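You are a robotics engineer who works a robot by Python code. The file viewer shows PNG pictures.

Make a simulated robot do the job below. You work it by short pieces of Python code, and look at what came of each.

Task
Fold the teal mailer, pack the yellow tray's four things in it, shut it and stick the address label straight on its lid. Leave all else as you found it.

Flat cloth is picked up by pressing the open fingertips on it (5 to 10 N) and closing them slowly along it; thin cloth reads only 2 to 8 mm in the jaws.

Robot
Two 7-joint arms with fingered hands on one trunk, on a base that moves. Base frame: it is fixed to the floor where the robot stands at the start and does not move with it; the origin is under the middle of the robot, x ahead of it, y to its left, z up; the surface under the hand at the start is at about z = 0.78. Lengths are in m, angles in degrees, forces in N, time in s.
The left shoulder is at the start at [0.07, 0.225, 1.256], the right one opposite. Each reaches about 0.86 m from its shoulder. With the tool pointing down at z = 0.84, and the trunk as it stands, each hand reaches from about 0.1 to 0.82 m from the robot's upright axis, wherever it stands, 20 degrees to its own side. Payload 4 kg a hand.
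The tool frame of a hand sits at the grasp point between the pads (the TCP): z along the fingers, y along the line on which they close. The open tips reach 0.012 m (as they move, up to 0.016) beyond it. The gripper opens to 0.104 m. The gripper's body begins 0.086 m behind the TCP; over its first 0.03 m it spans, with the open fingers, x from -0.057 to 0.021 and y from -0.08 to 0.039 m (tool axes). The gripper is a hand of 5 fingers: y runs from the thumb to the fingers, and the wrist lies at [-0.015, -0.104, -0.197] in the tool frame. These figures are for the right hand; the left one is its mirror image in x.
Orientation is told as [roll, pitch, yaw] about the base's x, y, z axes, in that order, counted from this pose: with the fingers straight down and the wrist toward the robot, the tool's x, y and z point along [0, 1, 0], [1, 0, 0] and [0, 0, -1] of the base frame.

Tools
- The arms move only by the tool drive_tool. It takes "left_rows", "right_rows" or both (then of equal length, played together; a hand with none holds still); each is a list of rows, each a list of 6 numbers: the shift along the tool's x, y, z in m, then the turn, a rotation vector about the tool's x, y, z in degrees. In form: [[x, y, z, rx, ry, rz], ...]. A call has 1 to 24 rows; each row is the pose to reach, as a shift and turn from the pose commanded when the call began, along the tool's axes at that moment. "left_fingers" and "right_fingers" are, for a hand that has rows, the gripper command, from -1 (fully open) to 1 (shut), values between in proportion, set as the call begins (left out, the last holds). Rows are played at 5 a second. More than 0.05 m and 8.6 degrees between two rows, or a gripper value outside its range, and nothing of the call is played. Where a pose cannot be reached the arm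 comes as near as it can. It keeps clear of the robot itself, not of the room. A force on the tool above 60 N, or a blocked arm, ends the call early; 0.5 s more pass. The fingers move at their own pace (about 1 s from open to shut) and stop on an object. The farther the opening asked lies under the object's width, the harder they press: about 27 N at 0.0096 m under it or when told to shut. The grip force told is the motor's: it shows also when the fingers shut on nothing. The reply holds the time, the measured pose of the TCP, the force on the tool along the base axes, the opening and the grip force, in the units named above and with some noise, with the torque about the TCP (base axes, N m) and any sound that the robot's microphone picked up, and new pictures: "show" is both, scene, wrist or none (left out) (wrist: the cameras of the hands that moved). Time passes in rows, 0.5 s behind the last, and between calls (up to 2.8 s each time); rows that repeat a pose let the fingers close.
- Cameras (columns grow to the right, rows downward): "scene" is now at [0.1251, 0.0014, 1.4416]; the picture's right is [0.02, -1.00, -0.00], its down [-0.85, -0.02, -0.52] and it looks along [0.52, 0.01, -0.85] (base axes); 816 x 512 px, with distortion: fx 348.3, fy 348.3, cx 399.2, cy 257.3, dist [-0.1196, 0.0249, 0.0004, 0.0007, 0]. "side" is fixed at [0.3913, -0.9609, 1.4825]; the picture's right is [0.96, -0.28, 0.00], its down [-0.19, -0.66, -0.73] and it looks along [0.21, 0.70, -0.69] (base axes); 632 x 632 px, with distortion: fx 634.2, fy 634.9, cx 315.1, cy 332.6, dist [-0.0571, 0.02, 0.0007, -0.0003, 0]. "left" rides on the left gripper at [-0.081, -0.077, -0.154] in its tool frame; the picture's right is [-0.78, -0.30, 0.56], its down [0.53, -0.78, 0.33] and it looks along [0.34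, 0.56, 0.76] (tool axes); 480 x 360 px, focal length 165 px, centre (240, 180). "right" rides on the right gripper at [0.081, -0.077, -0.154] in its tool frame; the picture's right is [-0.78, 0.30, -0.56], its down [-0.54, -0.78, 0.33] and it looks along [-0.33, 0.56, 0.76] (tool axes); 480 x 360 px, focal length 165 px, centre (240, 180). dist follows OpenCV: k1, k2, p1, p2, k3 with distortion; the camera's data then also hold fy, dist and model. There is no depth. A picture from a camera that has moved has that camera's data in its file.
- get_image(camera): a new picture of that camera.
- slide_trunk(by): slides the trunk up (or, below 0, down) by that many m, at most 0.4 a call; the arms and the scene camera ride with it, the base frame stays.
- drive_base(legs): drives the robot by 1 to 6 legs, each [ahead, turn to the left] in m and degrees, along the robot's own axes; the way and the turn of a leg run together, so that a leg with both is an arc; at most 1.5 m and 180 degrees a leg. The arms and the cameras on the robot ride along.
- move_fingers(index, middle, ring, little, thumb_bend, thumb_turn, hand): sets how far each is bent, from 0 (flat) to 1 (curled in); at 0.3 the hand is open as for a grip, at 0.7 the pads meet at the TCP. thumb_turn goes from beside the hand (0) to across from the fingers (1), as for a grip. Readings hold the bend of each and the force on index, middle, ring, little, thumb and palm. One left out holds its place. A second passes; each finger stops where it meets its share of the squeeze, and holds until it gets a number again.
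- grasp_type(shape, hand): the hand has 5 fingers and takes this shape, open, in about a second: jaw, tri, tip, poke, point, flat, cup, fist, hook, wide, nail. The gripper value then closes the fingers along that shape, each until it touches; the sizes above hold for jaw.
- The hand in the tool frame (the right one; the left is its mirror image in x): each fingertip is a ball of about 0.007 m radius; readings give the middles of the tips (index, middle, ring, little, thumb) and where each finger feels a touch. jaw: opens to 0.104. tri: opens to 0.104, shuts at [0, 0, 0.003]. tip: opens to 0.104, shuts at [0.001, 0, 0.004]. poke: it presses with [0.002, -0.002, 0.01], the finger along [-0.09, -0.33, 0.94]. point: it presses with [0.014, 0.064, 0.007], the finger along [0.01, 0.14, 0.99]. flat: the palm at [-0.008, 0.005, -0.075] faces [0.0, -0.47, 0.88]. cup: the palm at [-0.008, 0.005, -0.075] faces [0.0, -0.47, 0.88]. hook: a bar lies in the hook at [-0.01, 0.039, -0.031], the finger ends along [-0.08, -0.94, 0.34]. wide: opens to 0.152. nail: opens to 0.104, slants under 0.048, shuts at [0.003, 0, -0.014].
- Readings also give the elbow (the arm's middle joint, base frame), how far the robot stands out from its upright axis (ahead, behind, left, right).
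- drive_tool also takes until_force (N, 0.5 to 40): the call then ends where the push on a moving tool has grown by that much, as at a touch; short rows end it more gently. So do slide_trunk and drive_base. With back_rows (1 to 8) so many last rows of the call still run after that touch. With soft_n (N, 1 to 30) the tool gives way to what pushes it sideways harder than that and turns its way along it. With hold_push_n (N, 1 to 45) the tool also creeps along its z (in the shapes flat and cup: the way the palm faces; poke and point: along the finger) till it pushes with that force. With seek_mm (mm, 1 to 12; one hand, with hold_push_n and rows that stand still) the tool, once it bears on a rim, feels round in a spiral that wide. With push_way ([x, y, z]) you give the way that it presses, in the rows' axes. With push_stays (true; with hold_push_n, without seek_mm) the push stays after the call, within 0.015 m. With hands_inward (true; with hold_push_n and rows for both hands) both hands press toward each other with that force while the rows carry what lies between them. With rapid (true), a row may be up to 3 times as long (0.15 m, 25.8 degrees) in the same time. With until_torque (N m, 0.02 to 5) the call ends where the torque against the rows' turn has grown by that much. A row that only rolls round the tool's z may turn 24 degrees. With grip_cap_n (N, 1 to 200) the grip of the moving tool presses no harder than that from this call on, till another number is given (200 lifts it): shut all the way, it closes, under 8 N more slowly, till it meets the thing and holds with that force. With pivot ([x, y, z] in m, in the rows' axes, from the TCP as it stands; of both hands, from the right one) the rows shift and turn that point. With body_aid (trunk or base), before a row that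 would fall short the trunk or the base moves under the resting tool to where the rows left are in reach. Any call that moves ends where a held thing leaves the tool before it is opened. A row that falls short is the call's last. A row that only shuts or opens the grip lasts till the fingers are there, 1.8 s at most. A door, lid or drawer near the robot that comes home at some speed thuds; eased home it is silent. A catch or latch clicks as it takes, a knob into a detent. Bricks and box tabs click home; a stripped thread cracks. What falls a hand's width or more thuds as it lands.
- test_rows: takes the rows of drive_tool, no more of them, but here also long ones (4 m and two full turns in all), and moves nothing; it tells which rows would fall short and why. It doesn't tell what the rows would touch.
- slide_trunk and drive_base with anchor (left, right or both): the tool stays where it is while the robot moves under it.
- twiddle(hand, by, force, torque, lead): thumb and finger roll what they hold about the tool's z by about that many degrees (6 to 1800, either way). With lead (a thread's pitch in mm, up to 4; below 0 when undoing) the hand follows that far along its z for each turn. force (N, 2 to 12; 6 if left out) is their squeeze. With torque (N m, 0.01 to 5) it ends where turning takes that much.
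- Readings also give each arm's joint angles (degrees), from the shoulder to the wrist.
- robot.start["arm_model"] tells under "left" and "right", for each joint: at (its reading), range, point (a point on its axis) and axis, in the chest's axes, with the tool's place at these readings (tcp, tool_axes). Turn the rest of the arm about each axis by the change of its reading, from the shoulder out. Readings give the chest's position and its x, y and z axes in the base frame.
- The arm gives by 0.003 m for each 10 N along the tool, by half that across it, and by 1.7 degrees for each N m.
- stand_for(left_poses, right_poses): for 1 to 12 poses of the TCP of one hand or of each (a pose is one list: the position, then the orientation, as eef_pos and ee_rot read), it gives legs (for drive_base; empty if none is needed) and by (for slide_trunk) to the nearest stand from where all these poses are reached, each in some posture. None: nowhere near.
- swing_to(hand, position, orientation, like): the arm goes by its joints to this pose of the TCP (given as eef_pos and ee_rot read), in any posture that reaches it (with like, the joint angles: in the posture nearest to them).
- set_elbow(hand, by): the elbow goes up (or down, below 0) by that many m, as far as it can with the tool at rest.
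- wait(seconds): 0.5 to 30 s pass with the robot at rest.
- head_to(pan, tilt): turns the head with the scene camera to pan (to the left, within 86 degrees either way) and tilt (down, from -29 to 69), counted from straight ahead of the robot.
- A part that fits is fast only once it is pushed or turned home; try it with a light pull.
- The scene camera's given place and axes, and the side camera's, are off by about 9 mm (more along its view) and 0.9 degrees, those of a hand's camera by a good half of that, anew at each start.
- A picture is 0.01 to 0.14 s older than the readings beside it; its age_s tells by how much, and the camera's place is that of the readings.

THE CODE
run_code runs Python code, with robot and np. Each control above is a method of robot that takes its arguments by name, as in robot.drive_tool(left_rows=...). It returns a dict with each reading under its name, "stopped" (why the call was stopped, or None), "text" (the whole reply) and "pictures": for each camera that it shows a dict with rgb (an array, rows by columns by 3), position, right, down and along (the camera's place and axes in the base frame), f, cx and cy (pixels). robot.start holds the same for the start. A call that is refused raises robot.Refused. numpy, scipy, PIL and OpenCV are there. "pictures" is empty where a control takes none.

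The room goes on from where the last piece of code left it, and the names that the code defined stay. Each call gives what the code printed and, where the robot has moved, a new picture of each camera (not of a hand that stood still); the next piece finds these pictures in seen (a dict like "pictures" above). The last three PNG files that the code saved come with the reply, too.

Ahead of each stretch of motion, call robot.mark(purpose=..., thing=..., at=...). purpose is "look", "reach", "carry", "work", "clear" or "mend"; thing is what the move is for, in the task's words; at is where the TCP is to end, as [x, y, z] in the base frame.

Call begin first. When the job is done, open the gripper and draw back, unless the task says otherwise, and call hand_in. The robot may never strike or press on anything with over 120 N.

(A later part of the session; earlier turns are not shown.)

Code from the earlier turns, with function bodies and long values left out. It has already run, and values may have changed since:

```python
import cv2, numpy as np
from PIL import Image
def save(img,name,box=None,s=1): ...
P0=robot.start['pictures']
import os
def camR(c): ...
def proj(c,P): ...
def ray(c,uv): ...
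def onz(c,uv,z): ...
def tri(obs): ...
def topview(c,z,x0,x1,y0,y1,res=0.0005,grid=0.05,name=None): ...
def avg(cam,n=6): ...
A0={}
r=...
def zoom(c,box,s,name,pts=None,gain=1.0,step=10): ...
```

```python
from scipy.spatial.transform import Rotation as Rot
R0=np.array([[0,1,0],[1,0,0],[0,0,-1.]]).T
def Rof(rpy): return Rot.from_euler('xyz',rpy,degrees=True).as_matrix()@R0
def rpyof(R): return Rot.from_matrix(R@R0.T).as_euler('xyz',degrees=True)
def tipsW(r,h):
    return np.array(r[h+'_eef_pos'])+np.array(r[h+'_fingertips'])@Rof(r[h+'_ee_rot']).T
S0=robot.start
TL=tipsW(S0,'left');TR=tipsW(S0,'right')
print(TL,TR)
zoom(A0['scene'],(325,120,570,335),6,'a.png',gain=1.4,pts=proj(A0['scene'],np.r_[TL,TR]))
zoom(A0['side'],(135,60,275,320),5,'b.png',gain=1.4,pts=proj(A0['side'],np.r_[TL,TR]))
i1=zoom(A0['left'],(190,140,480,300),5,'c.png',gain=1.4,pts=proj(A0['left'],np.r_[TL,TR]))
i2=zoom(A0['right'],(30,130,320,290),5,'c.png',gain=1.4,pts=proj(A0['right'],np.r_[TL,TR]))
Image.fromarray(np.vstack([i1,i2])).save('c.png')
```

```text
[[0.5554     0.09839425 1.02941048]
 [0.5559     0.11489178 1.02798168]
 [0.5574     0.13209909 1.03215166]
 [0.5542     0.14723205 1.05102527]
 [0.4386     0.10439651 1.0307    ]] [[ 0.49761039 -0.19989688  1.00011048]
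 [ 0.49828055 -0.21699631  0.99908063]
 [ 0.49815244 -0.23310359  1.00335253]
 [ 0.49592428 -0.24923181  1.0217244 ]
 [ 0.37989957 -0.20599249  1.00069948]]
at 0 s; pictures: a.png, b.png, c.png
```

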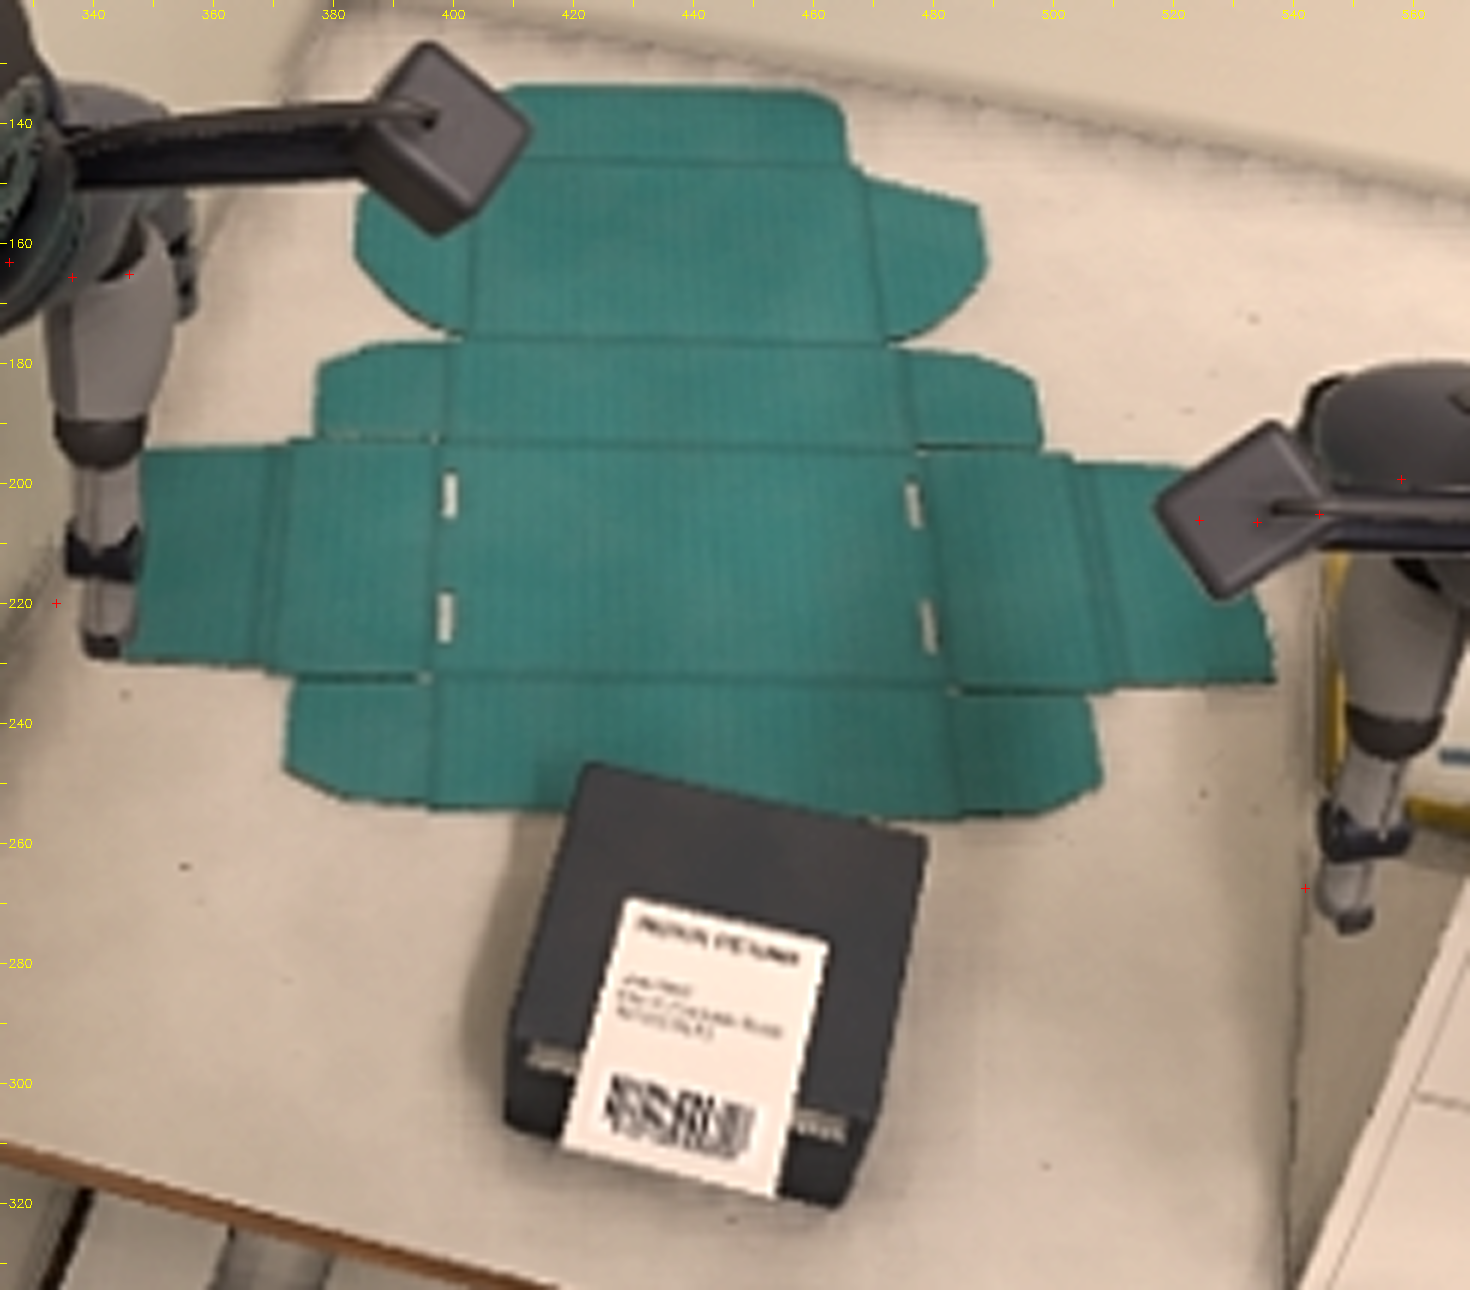

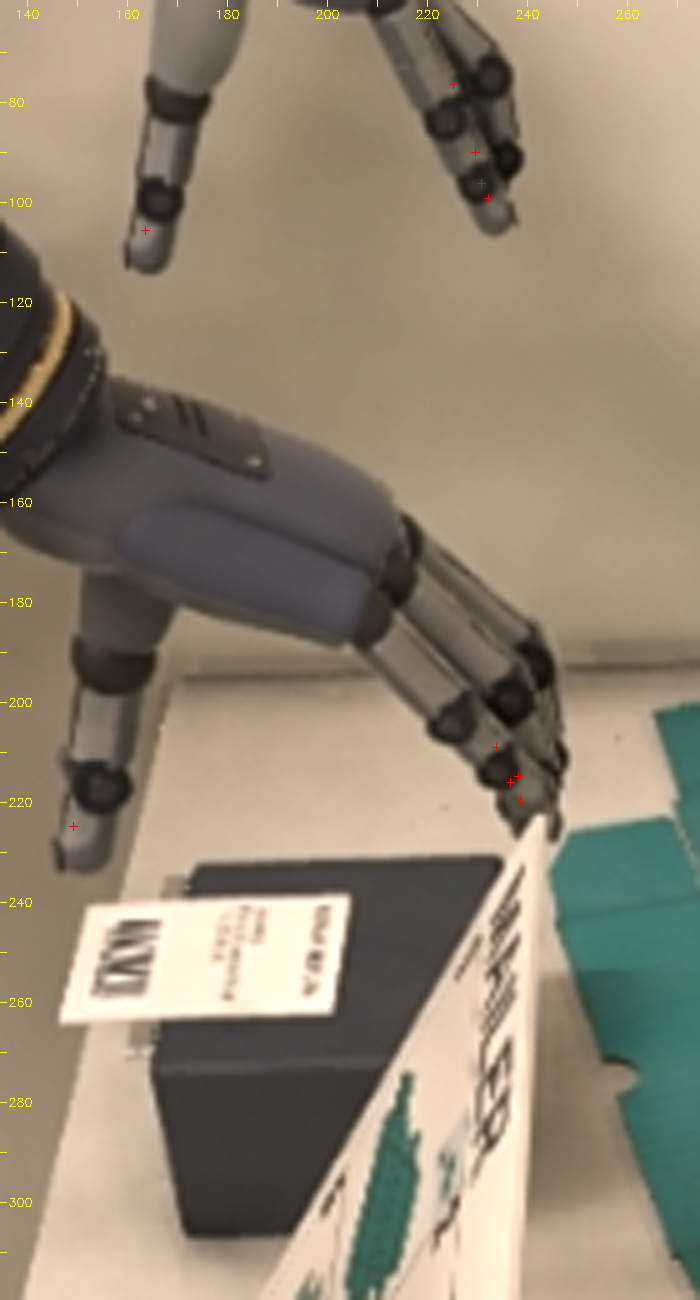

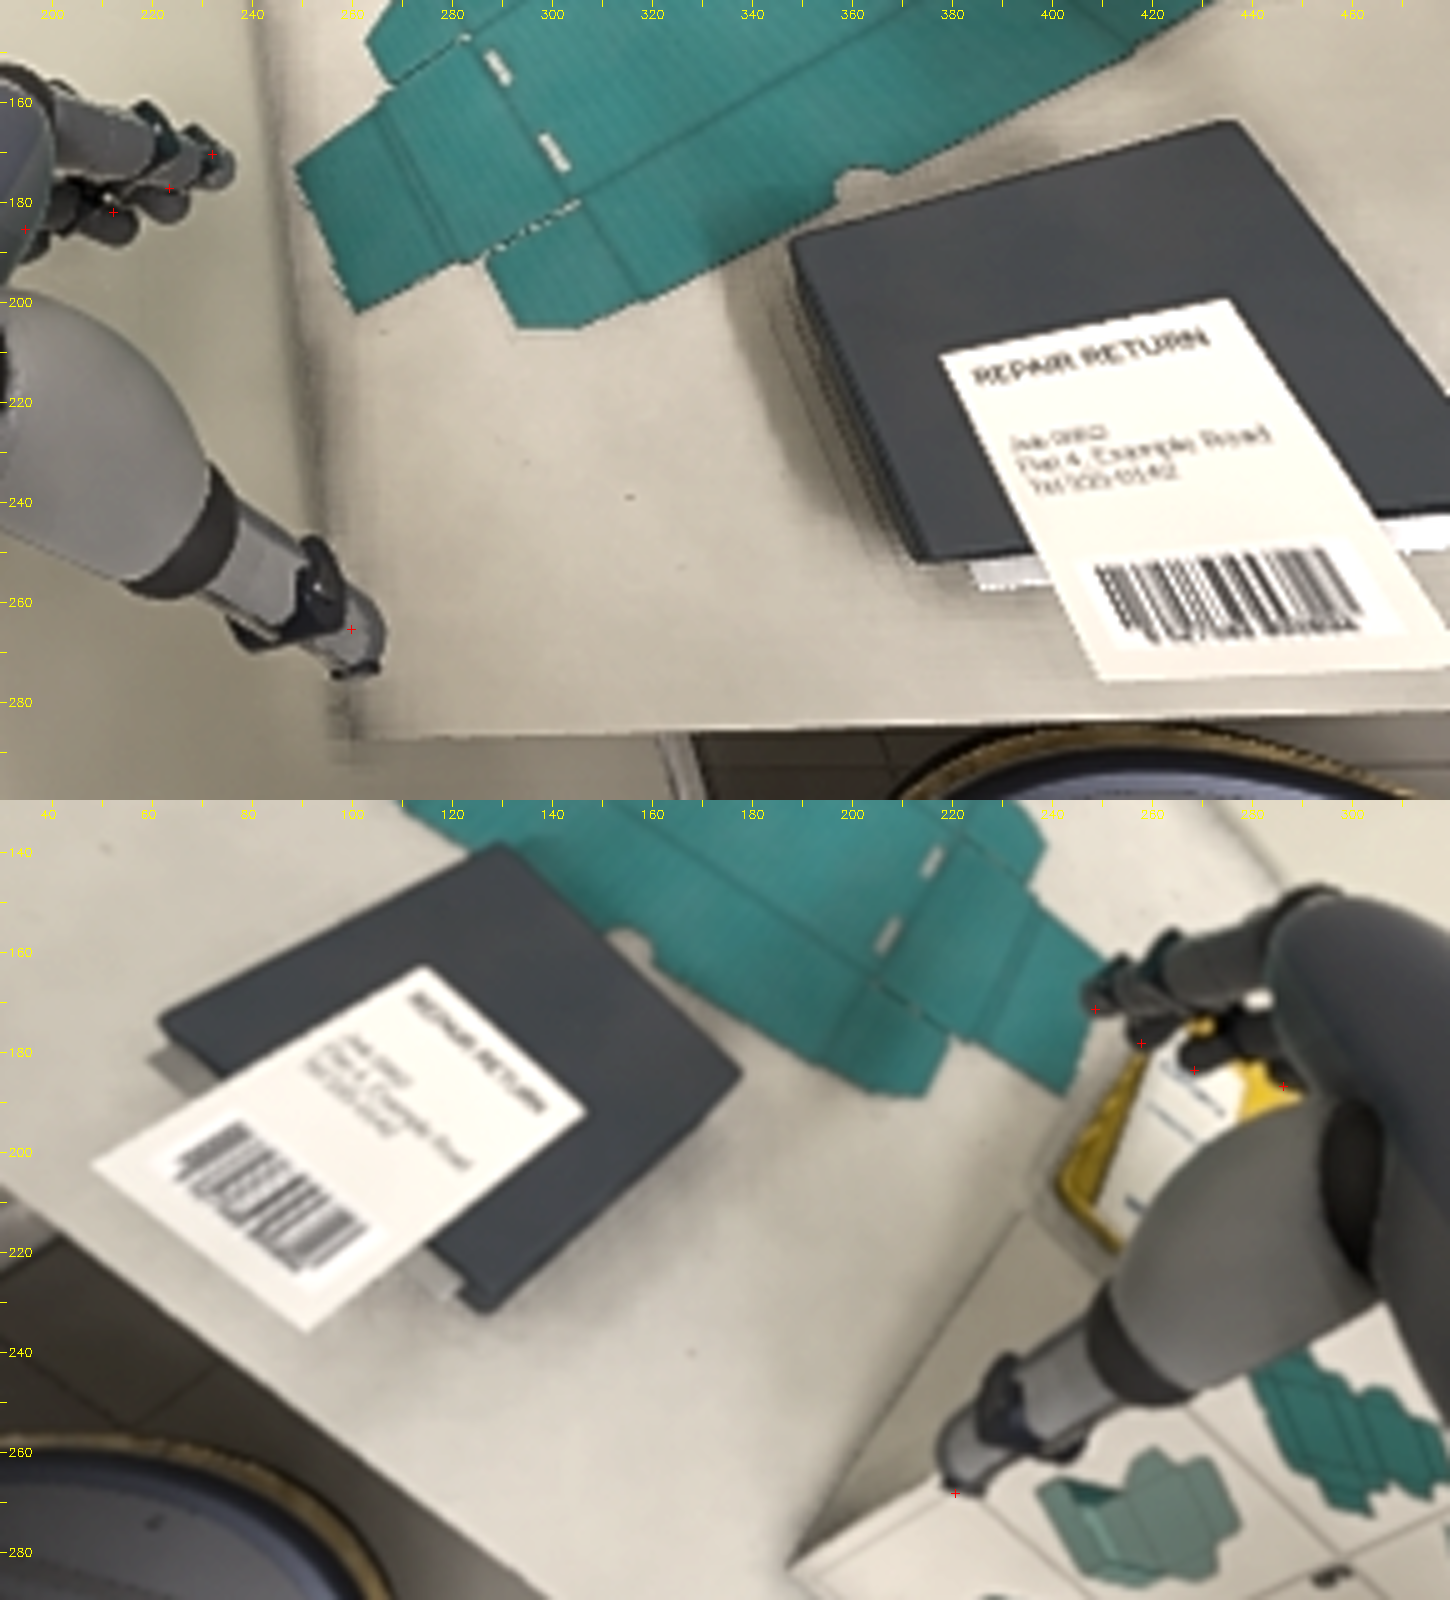

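```python
from scipy.optimize import least_squares
def Z(box,s,oy=0): return lambda X,Y:(box[0]+X/s-0.5,box[1]+(Y-oy)/s-0.5)
sd=Z((235,185),6); lf=Z((240,50),6); rt=Z((55,40),7); sc=Z((325,120),6); sd2=Z((135,60),5); lf2=Z((190,140),5); rt2=Z((30,130),5,800)
obs={
'sLF':dict(side=sd(347,311),left=lf(365,723),right=rt(597,491),scene=sc(445,617)),
'sLB':dict(side=sd(541,279),left=lf(297,620),right=rt(709,396),scene=sc(450,494)),
'sRF':dict(side=sd(519,687),left=lf(836,440),right=rt(1068,819),scene=sc(929,627)),
'sRB':dict(side=sd(734,647),left=lf(716,346),right=rt(1130,716),scene=sc(913,505)),
'iLF':dict(side=sd(185,104),left=lf(128,916),right=rt(98,214)),
'iLB':dict(side=sd(494,56),left=lf(53,740),right=rt(381,86)),
'iRF':dict(side=sd(586,1037),left=lf(1356,204),right=rt(1316,1047),scene=sc(1277,683)),
'iRB':dict(side=sd(987,950),left=lf(1047,66)),
'eLF':dict(side=sd(59,296),left=lf(322,933),right=rt(235,485),scene=sc(283,768)),
'eRF':dict(side=sd(322,880),left=lf(1220,453),right=rt(1119,1047),scene=sc(1103,779)),
'fL':dict(side=sd(1017,115),left=lf(86,453),right=rt(853,119)),
'fR':dict(side=sd(1397,636),left=lf(560,79),right=rt(1340,547),scene=sc(978,206)),
'eLB':dict(side=sd(700,147),left=lf(138,590),right=rt(678,198),scene=sc(318,366)),
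'eRB':dict(side=sd(1053,735),left=lf(741,159),right=rt(1292,692),scene=sc(1035,381)),
'dBL':dict(scene=sc(587,762),left=lf(648,828),right=rt(527,688),side=sd2(500,857)),
'dBR':dict(scene=sc(928,838),left=lf(1183,685),right=rt(866,1013)),
'lBL':dict(scene=sc(626,898),left=lf(828,966),right=rt(421,862),side=sd2(350,895)),
'lBR':dict(scene=sc(829,941),left=lf(1174,898),right=rt(647,1068),side=sd2(333,1013)),
'lFL':dict(scene=sc(560,1148),left=lf2(1099,680),right=rt2(90,1164),side=sd2(87,906)),
'lFR':dict(scene=sc(776,1197),right=rt2(307,1333),side=sd2(60,1023)),
'sp1':dict(scene=sc(184,866),left=lf2(630,497)),
'sp2':dict(scene=sc(125,694),left=lf(160,938),right=rt(91,269),side=sd(141,134)),
'sp3':dict(scene=sc(1046,1166),right=rt2(691,1352)),
'brd':dict(scene=(540.5,339),right=rt2(787,1566)),
}
known=[('side',TL[4],sd2(147,252)),('scene',TL[4],sc(103,638)),('left',TL[4],lf2(358,640)),('side',TR[4],sd2(82,846)),('scene',TR[4],sc(1345,903)),('right',TR[4],rt2(965,1462)),
('side',TL[0],sd2(494,214)),('left',TL[0],lf2(213,167)),('right',TR[0],rt2(1103,993)),('left',TL[1],lf2(168,200)),('left',TL[2],lf2(115,222)),('right',TR[1],rt2(1148,1030)),('right',TR[2],rt2(1200,1050))]
cams=['scene','side','left','right']
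def corr(c,p):
    c=dict(c); R=camR(c); U,_,V=np.linalg.svd(R); R=U@V
    c['position']=np.array(c['position'])+p[:3]@R
    R2=Rot.from_rotvec(p[3:6]).as_matrix()@R
    c['right'],c['down'],c['along']=R2
    return c
names=list(obs)
X0=np.array([tri([(A0[k],v) for k,v in obs[n].items()])[0] for n in names])
def res(x):
    cs={k:corr(A0[k],x[6*i:6*i+6]) for i,k in enumerate(cams)}
    X=x[24:].reshape(-1,3); out=[]
    for n,p in zip(names,X):
        for k,v in obs[n].items(): out+=list((proj(cs[k],p)[0]-v)/0.4)
    for k,p,v in known: out+=list((proj(cs[k],p)[0]-v)/1.0)
    for i,k in enumerate(cams):
        s=1 if i<2 else 0.6
        out+=list(x[6*i:6*i+3]/(np.array([0.005,0.005,0.008])*s))+list(x[6*i+3:6*i+6]/np.radians(0.6*s))
    zs=[X[names.index(n),2] for n in ['sLF','sLB','sRF','sRB']]
    out+=list((np.array(zs)-np.mean(zs))/0.0002)
    return np.array(out)
sol=least_squares(res,np.r_[np.zeros(24),X0.ravel()],loss='soft_l1')
CP={k:sol.x[6*i:6*i+6].copy() for i,k in enumerate(cams)}
for k in cams: print(k,np.round(CP[k][:3]*1000,1),np.round(np.degrees(CP[k][3:]),2))
C0={k:corr(A0[k],CP[k]) for k in cams}
PT=dict(zip(names,sol.x[24:].reshape(-1,3)))
for n in names: print(n,np.round(PT[n],4),[np.round(proj(C0[k],PT[n])[0]-v,1).tolist() for k,v in obs[n].items()])
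for k,p,v in known: print(k,np.round(proj(C0[k],p)[0]-v,1))
```

```text
scene [-3.1  1.7 -4. ] [-0.62  0.88 -0.36]
side [-2.8 -2.8  2.9] [-0.08  0.06 -0.52]
left [-0.5 -4.3 -4.8] [ 0.14 -0.12  0.1 ]
right [ 0.3  3.3 -8.3] [0.02 0.71 0.17]
sLF [0.6352 0.0275 0.7798] [[0.0, 0.3], [0.1, -0.0], [-0.1, -0.4], [0.0, 0.1]]
sLB [0.7004 0.027  0.7798] [[0.1, 0.0], [0.2, 0.0], [-0.1, -0.1], [-0.0, -0.0]]
sRF [ 0.633  -0.1661  0.7799] [[-0.1, 0.2], [-0.2, -0.0], [-0.1, 0.1], [0.0, -0.1]]
sRB [ 0.6976 -0.1666  0.7798] [[-0.2, -0.1], [0.1, 0.1], [0.1, -0.1], [0.2, -0.3]]
iLF [0.6142 0.1647 0.78  ] [[-0.2, 0.2], [-0.1, -0.0], [0.1, -0.1]]
iLB [0.7258 0.1642 0.7791] [[-0.1, 0.1], [-0.1, -0.3], [-0.1, -0.0]]
iRF [ 0.6087 -0.3033  0.7791] [[-0.1, 0.1], [-0.0, -0.1], [-0.2, 0.1], [-0.0, -0.3]]
iRB [ 0.7201 -0.3041  0.7793] [[0.0, -0.0], [0.0, 0.0]]
eLF [0.562  0.0883 0.7784] [[4.1, -7.1], [0.2, 0.1], [-0.0, 0.2], [-0.1, 0.4]]
eRF [ 0.5592 -0.2262  0.78  ] [[0.1, -0.2], [-0.1, 0.1], [0.2, 0.1], [0.3, 0.5]]
fL [0.8863 0.0736 0.7795] [[-0.0, 0.0], [-0.1, -0.2], [-0.1, 0.0]]
fR [ 0.8842 -0.217   0.7779] [[-0.1, 0.0], [-0.2, 0.1], [0.3, 0.2], [0.0, -0.0]]
eLB [0.7753 0.0863 0.7793] [[-0.1, 0.2], [-0.1, -0.1], [-0.1, -0.1], [0.1, -0.1]]
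eRB [ 0.7716 -0.2278  0.7781] [[0.1, -0.1], [0.1, 0.3], [0.1, 0.5], [-0.1, -0.2]]
dBL [ 0.5183 -0.0245  0.851 ] [[-0.1, 0.1], [0.1, -0.2], [-0.1, 0.1], [0.1, -0.1]]
dBR [ 0.4889 -0.138   0.8512] [[-0.1, 0.1], [0.0, -0.1], [0.0, -0.0]]
lBL [ 0.4637 -0.0365  0.8543] [[0.0, -0.2], [0.0, -0.1], [-0.2, 0.2], [0.1, 0.0]]
lBR [ 0.4472 -0.1015  0.8542] [[0.0, 0.4], [0.1, -0.2], [-0.2, -0.3], [0.1, 0.0]]
lFL [ 0.376  -0.0143  0.8534] [[-0.1, -0.2], [0.1, 0.2], [-0.0, -0.0], [0.2, 0.1]]
lFR [ 0.3596 -0.0791  0.8542] [[-0.1, 0.2], [0.2, -0.2], [-0.3, -0.0]]
sp1 [0.4597 0.0675 0.8782] [[19.5, 0.1], [-0.5, 0.2]]
sp2 [0.5967 0.1533 0.7791] [[-0.2, 0.2], [0.4, -0.2], [-0.1, 0.1], [0.1, -0.2]]
sp3 [ 0.403  -0.1842  0.7768] [[-0.0, -0.0], [0.0, 0.0]]
brd [ 0.3467 -0.259   0.7825] [[-0.6, 0.0], [0.5, 0.2]]
side [-0.5 -0.9]
scene [ 0.1 -2.3]
left [-1.9 -0.7]
side [-0.5  0.2]
scene [ 0.4 -0.7]
right [ 0.6 -1.7]
side [-1.1 -0.4]
left [0.1 0.5]
right [-0.   1.2]
left [0.7 0.4]
left [0.2 0.7]
right [-0.2  0.5]
right [-0.3  1.6]
at 0 s; pictures: none, as the robot has not moved
```

```python
del obs['eLF']['side']; del obs['sp1']
names=list(obs)
X0=np.array([PT[n] for n in names])
sol=least_squares(res,np.r_[np.concatenate([CP[k] for k in cams]),X0.ravel()],loss='soft_l1')
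CP={k:sol.x[6*i:6*i+6].copy() for i,k in enumerate(cams)}
for k in cams: print(k,np.round(CP[k][:3]*1000,1),np.round(np.degrees(CP[k][3:]),2))
C0={k:corr(A0[k],CP[k]) for k in cams}
PT=dict(zip(names,sol.x[24:].reshape(-1,3)))
cen=np.mean([PT[n] for n in ['sLF','sLB','sRF','sRB']],0)
d=(PT['iLF']+PT['iLB']-PT['iRF']-PT['iRB']); yaw=np.degrees(np.arctan2(-d[0],d[1]))
print(cen,yaw)
def planview(c,o,yaw,z,x0,x1,y0,y1,res=0.0004,grid=0.02,gain=1.3):
    xs=np.arange(x1,x0,-res); ys=np.arange(y1,y0,-res)
    X,Y=np.meshgrid(xs,ys,indexing='ij'); a=np.radians(yaw)
    W=np.stack([o[0]+np.cos(a)*X.ravel()-np.sin(a)*Y.ravel(),o[1]+np.sin(a)*X.ravel()+np.cos(a)*Y.ravel(),np.full(X.size,z)],1)
    uv=proj(c,W).astype(np.float32)
    im=cv2.remap(c['rgb'],uv[:,0].reshape(X.shape),uv[:,1].reshape(X.shape),cv2.INTER_CUBIC)
    im=np.ascontiguousarray(np.clip(im*float(gain),0,255).astype(np.uint8))
    for x in np.arange(np.ceil(x0/grid)*grid,x1,grid):
        r=int(round((x1-x)/res)); cv2.putText(im,'%d'%round(x*1000),(2,r+4),0,0.4,(255,255,0),1)
        for y in np.arange(np.ceil(y0/grid)*grid,y1,grid):
            cc=int(round((y1-y)/res)); cv2.drawMarker(im,(cc,r),(255,0,0),cv2.MARKER_CROSS,5,1)
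    for y in np.arange(np.ceil(y0/grid)*grid,y1,grid):
        cc=int(round((y1-y)/res)); cv2.putText(im,'%d'%round(y*1000),(cc-14,12),0,0.4,(255,255,0),1)
    return im
Image.fromarray(planview(C0['side'],cen,yaw,cen[2],-0.16,0.34,-0.28,0.28)).save('a.png')
Image.fromarray(planview(C0['left'],cen,yaw,cen[2],-0.16,0.34,-0.28,0.28)).save('b.png')
zoom(A0['scene'],(0,0,816,512),2,'c.png',gain=1.4,step=20);
```

```text
scene [-3.7  1.3 -4.6] [-0.6   0.85 -0.4 ]
side [-2.3 -3.   2.6] [-0.07  0.08 -0.51]
left [-0.2 -4.1 -4.7] [ 0.1  -0.09  0.1 ]
right [ 0.4  3.2 -8.4] [0.03 0.71 0.14]
[ 0.66664134 -0.06954942  0.77991573] -0.6635995660097308
at 0 s; pictures: a.png, b.png, c.png
```

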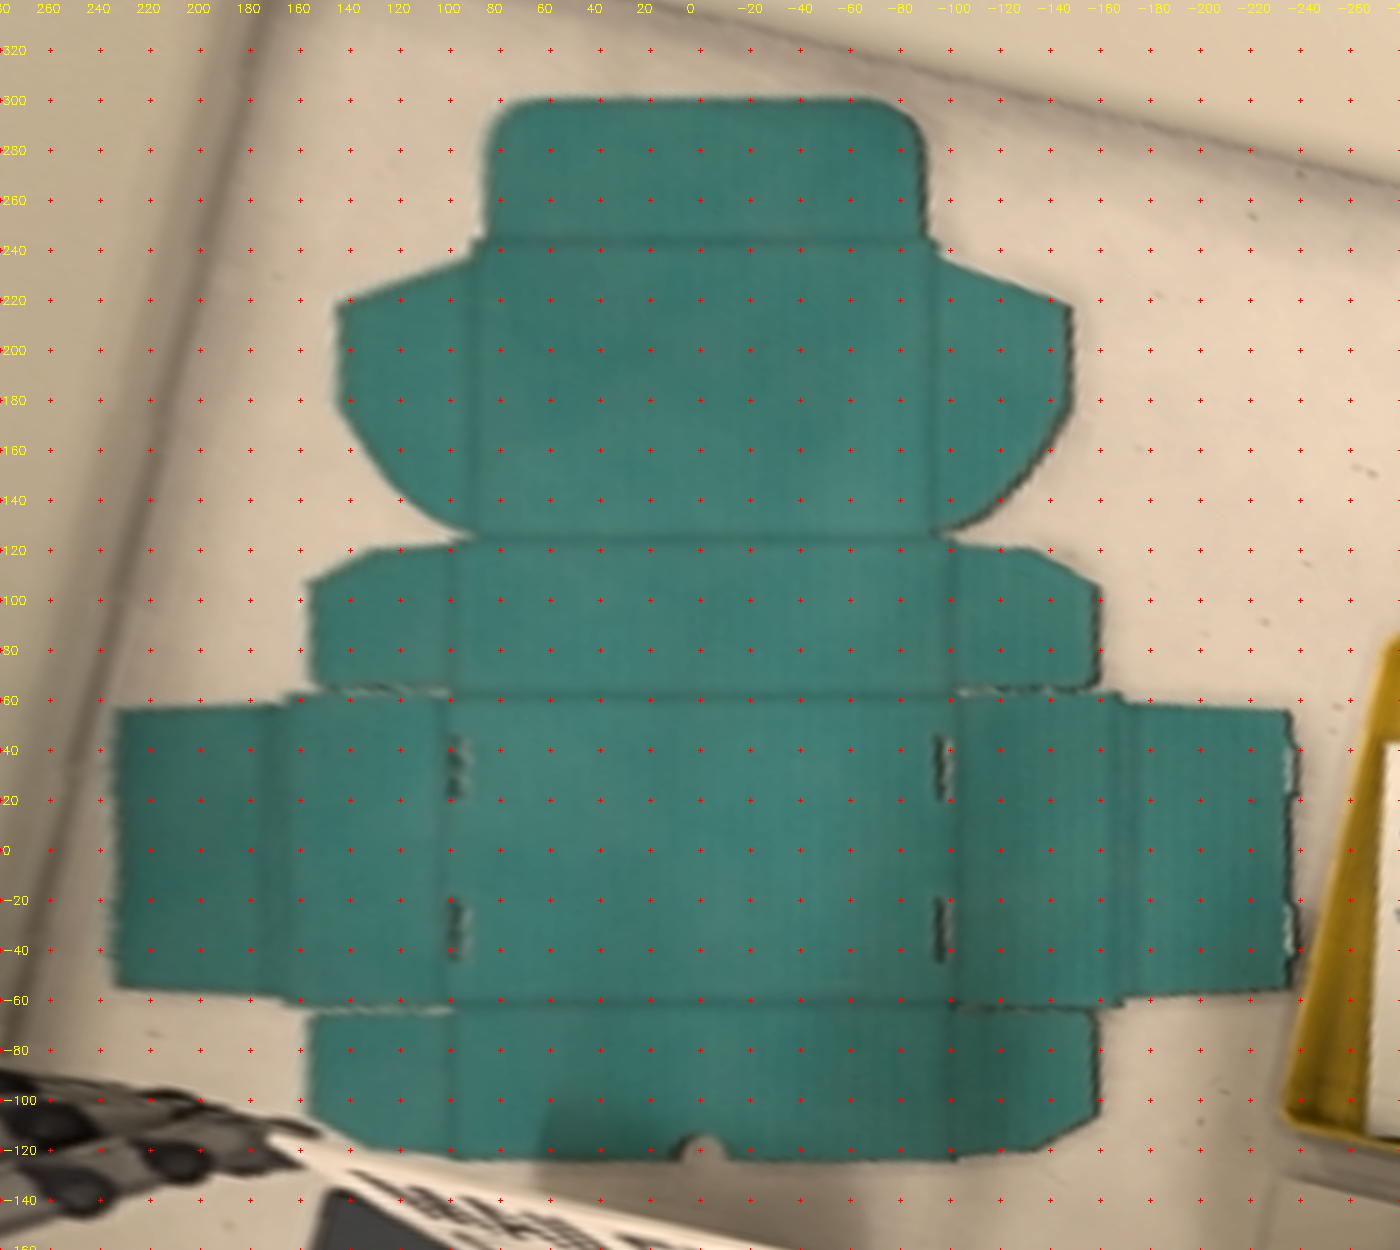

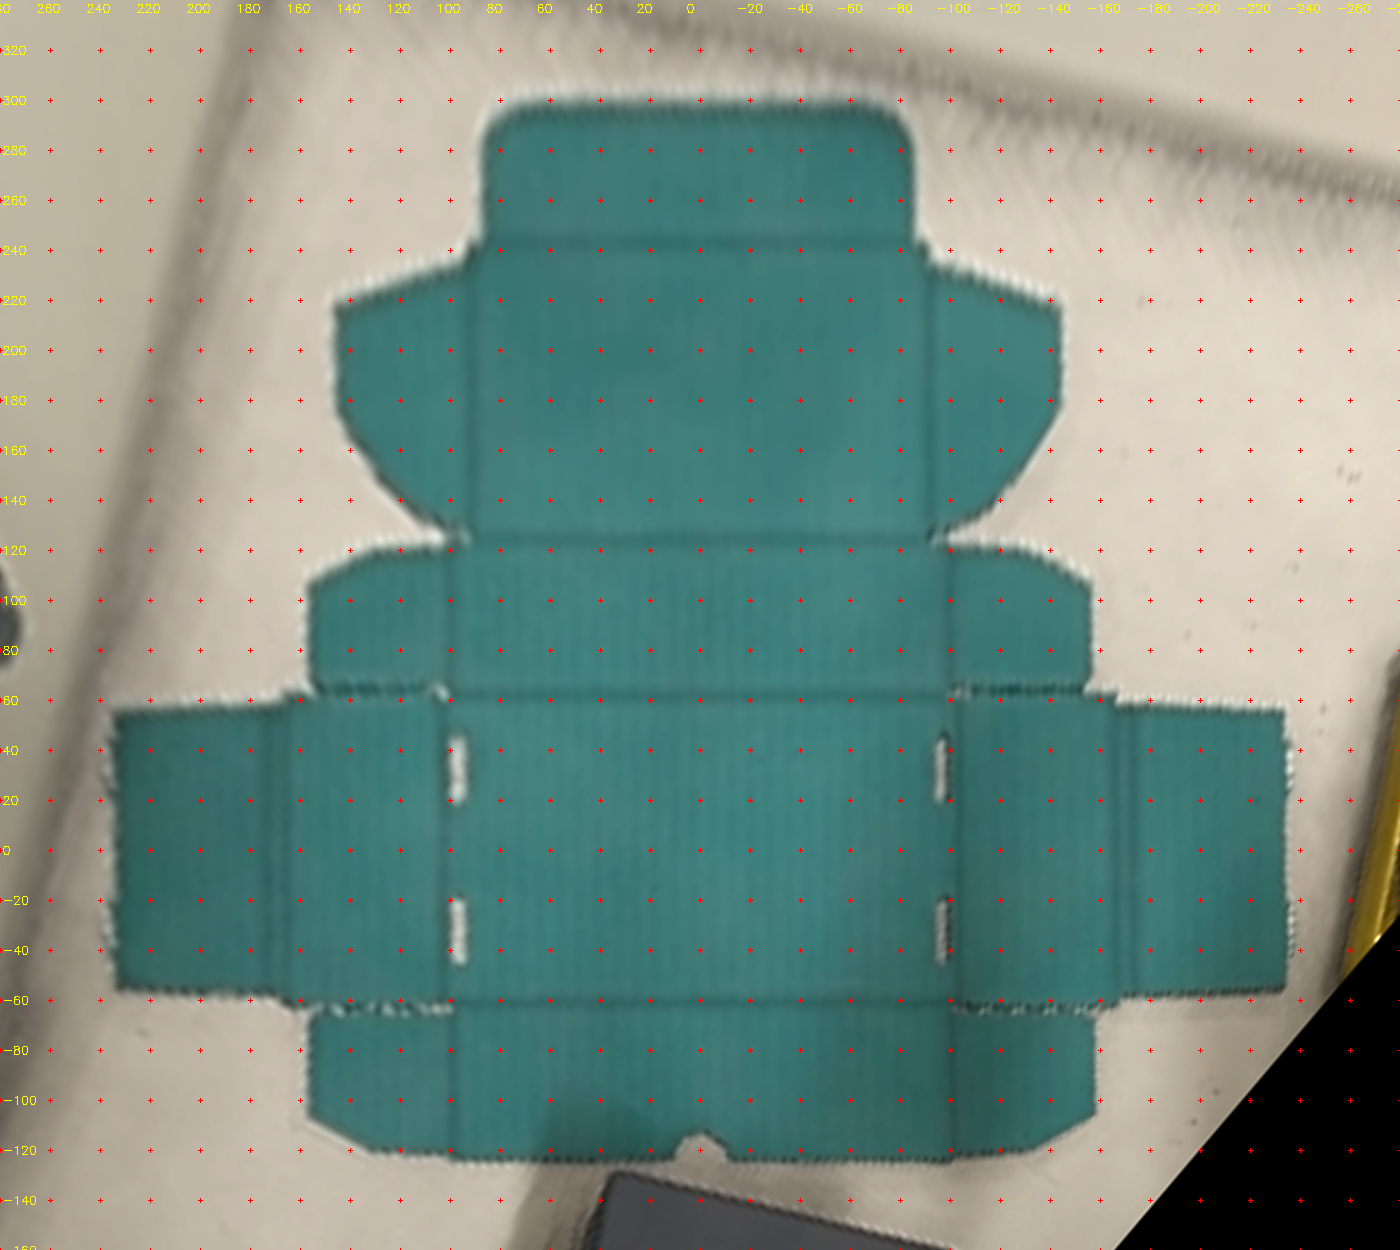

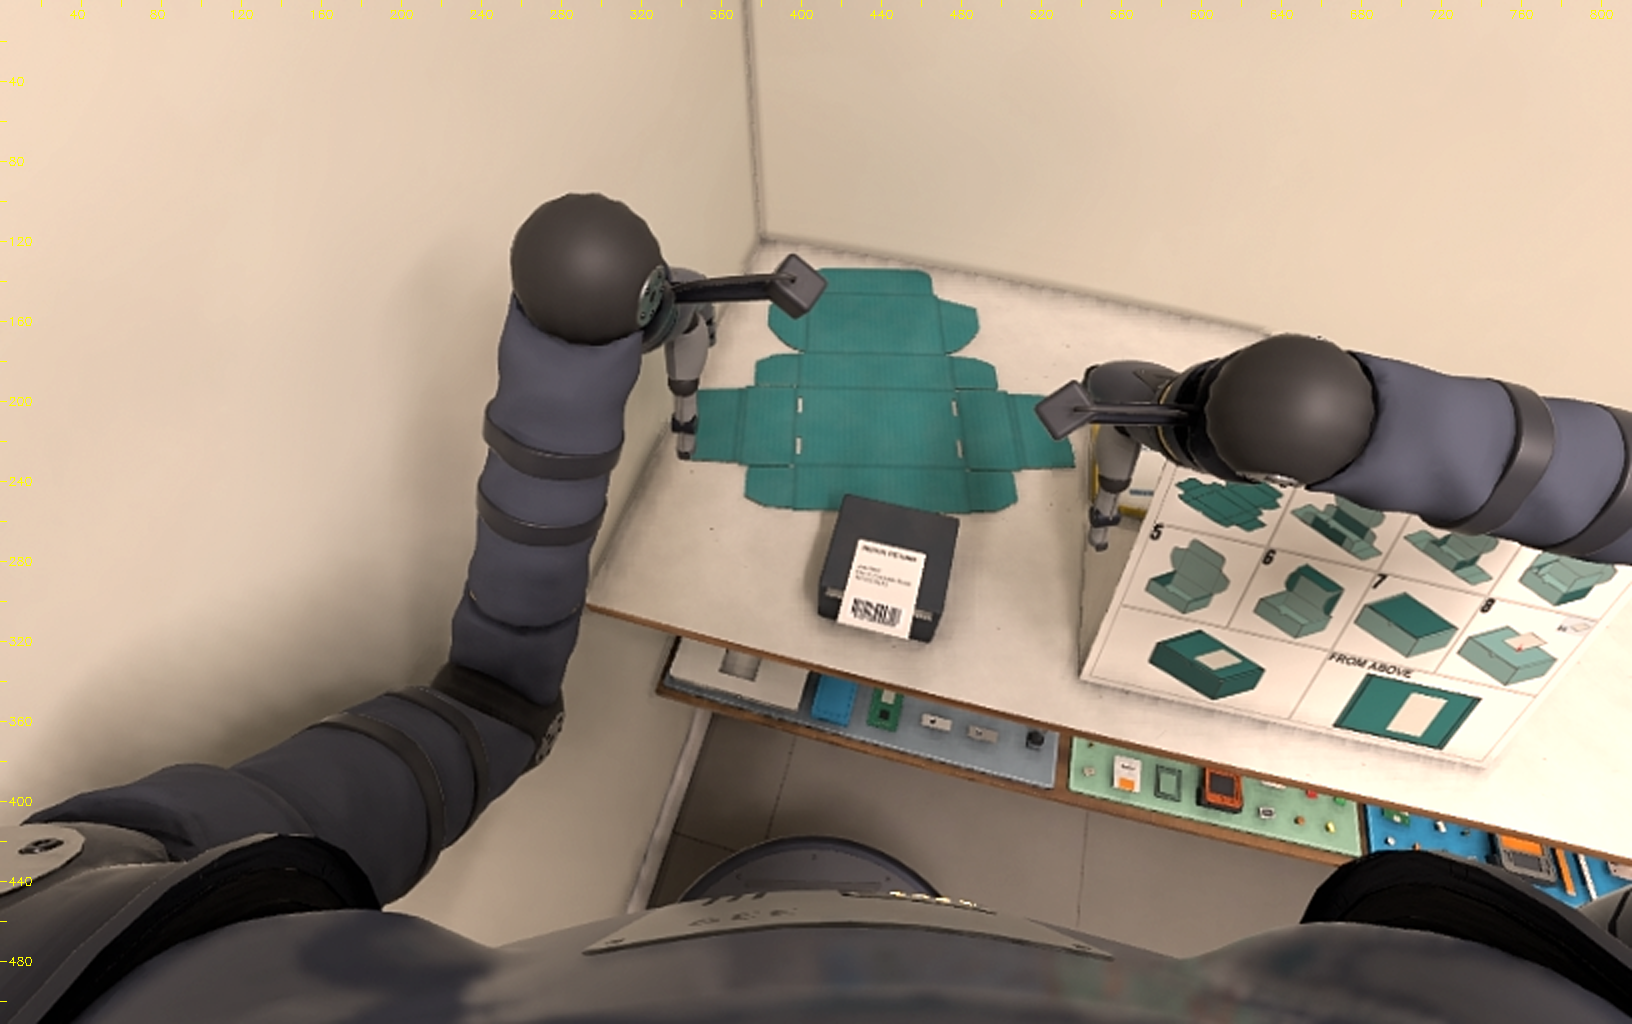

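```python
cs=C0['scene']; sdc=C0['side']
print('table corner FL',onz(cs,[(293,302)],0.778),onz(C0['left'],[(262,287)],0.778),onz(sdc,[(169,196)],0.778))
print('table corner BL',onz(cs,[(381,121)],0.778),onz(sdc,[(469,189)],0.778))
print('front edge',onz(cs,[(400,333),(600,385),(800,429)],0.778))
print('floor/wall',onz(cs,[(355,358),(323,452)],0.0))
print('back edge',onz(cs,[(500,140),(600,158)],0.778),onz(sdc,[(560,390),(630,550)],0.778))
print('wall corner',tri([(cs,(373,2)),(sdc,(503,10))]), tri([(cs,(376,60)),(sdc,(485,100))]))
zoom(A0['side'],(100,200,500,632),3,'a.png',gain=1.2)
zoom(A0['side'],(290,345,480,545),7,'b.png',gain=1.2)
zoom(A0['right'],(160,150,420,360),5,'c.png',gain=1.3);
```

```text
table corner FL [[0.42336903 0.24832295 0.778     ]] [[0.4247578  0.24656565 0.778     ]] [[0.42591479 0.25359406 0.778     ]]
table corner BL [[1.03048494 0.09057641 0.778     ]] [[1.04342373 0.08965402 0.778     ]]
front edge [[ 0.35957604  0.01927986  0.778     ]
 [ 0.255187   -0.36354227  0.778     ]
 [ 0.16232992 -0.74256964  0.778     ]]
floor/wall [[0.52364783 0.22255008 0.        ]
 [0.15826401 0.3163184  0.        ]]
back edge [[ 0.94537366 -0.262019    0.778     ]
 [ 0.88086339 -0.54648513  0.778     ]] [[ 0.9116299  -0.46665921  0.778     ]
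 [ 0.85197088 -0.715464    0.778     ]]
wall corner (array([1.04841375, 0.09334469, 1.12435961]), [array([-0.8, -6.4]), array([-3.2,  8. ])]) (array([1.04658373, 0.09488637, 0.96825472]), [array([-0.3, -1.5]), array([-0.9,  1.8])])
at 0 s; pictures: a.png, b.png, c.png
```

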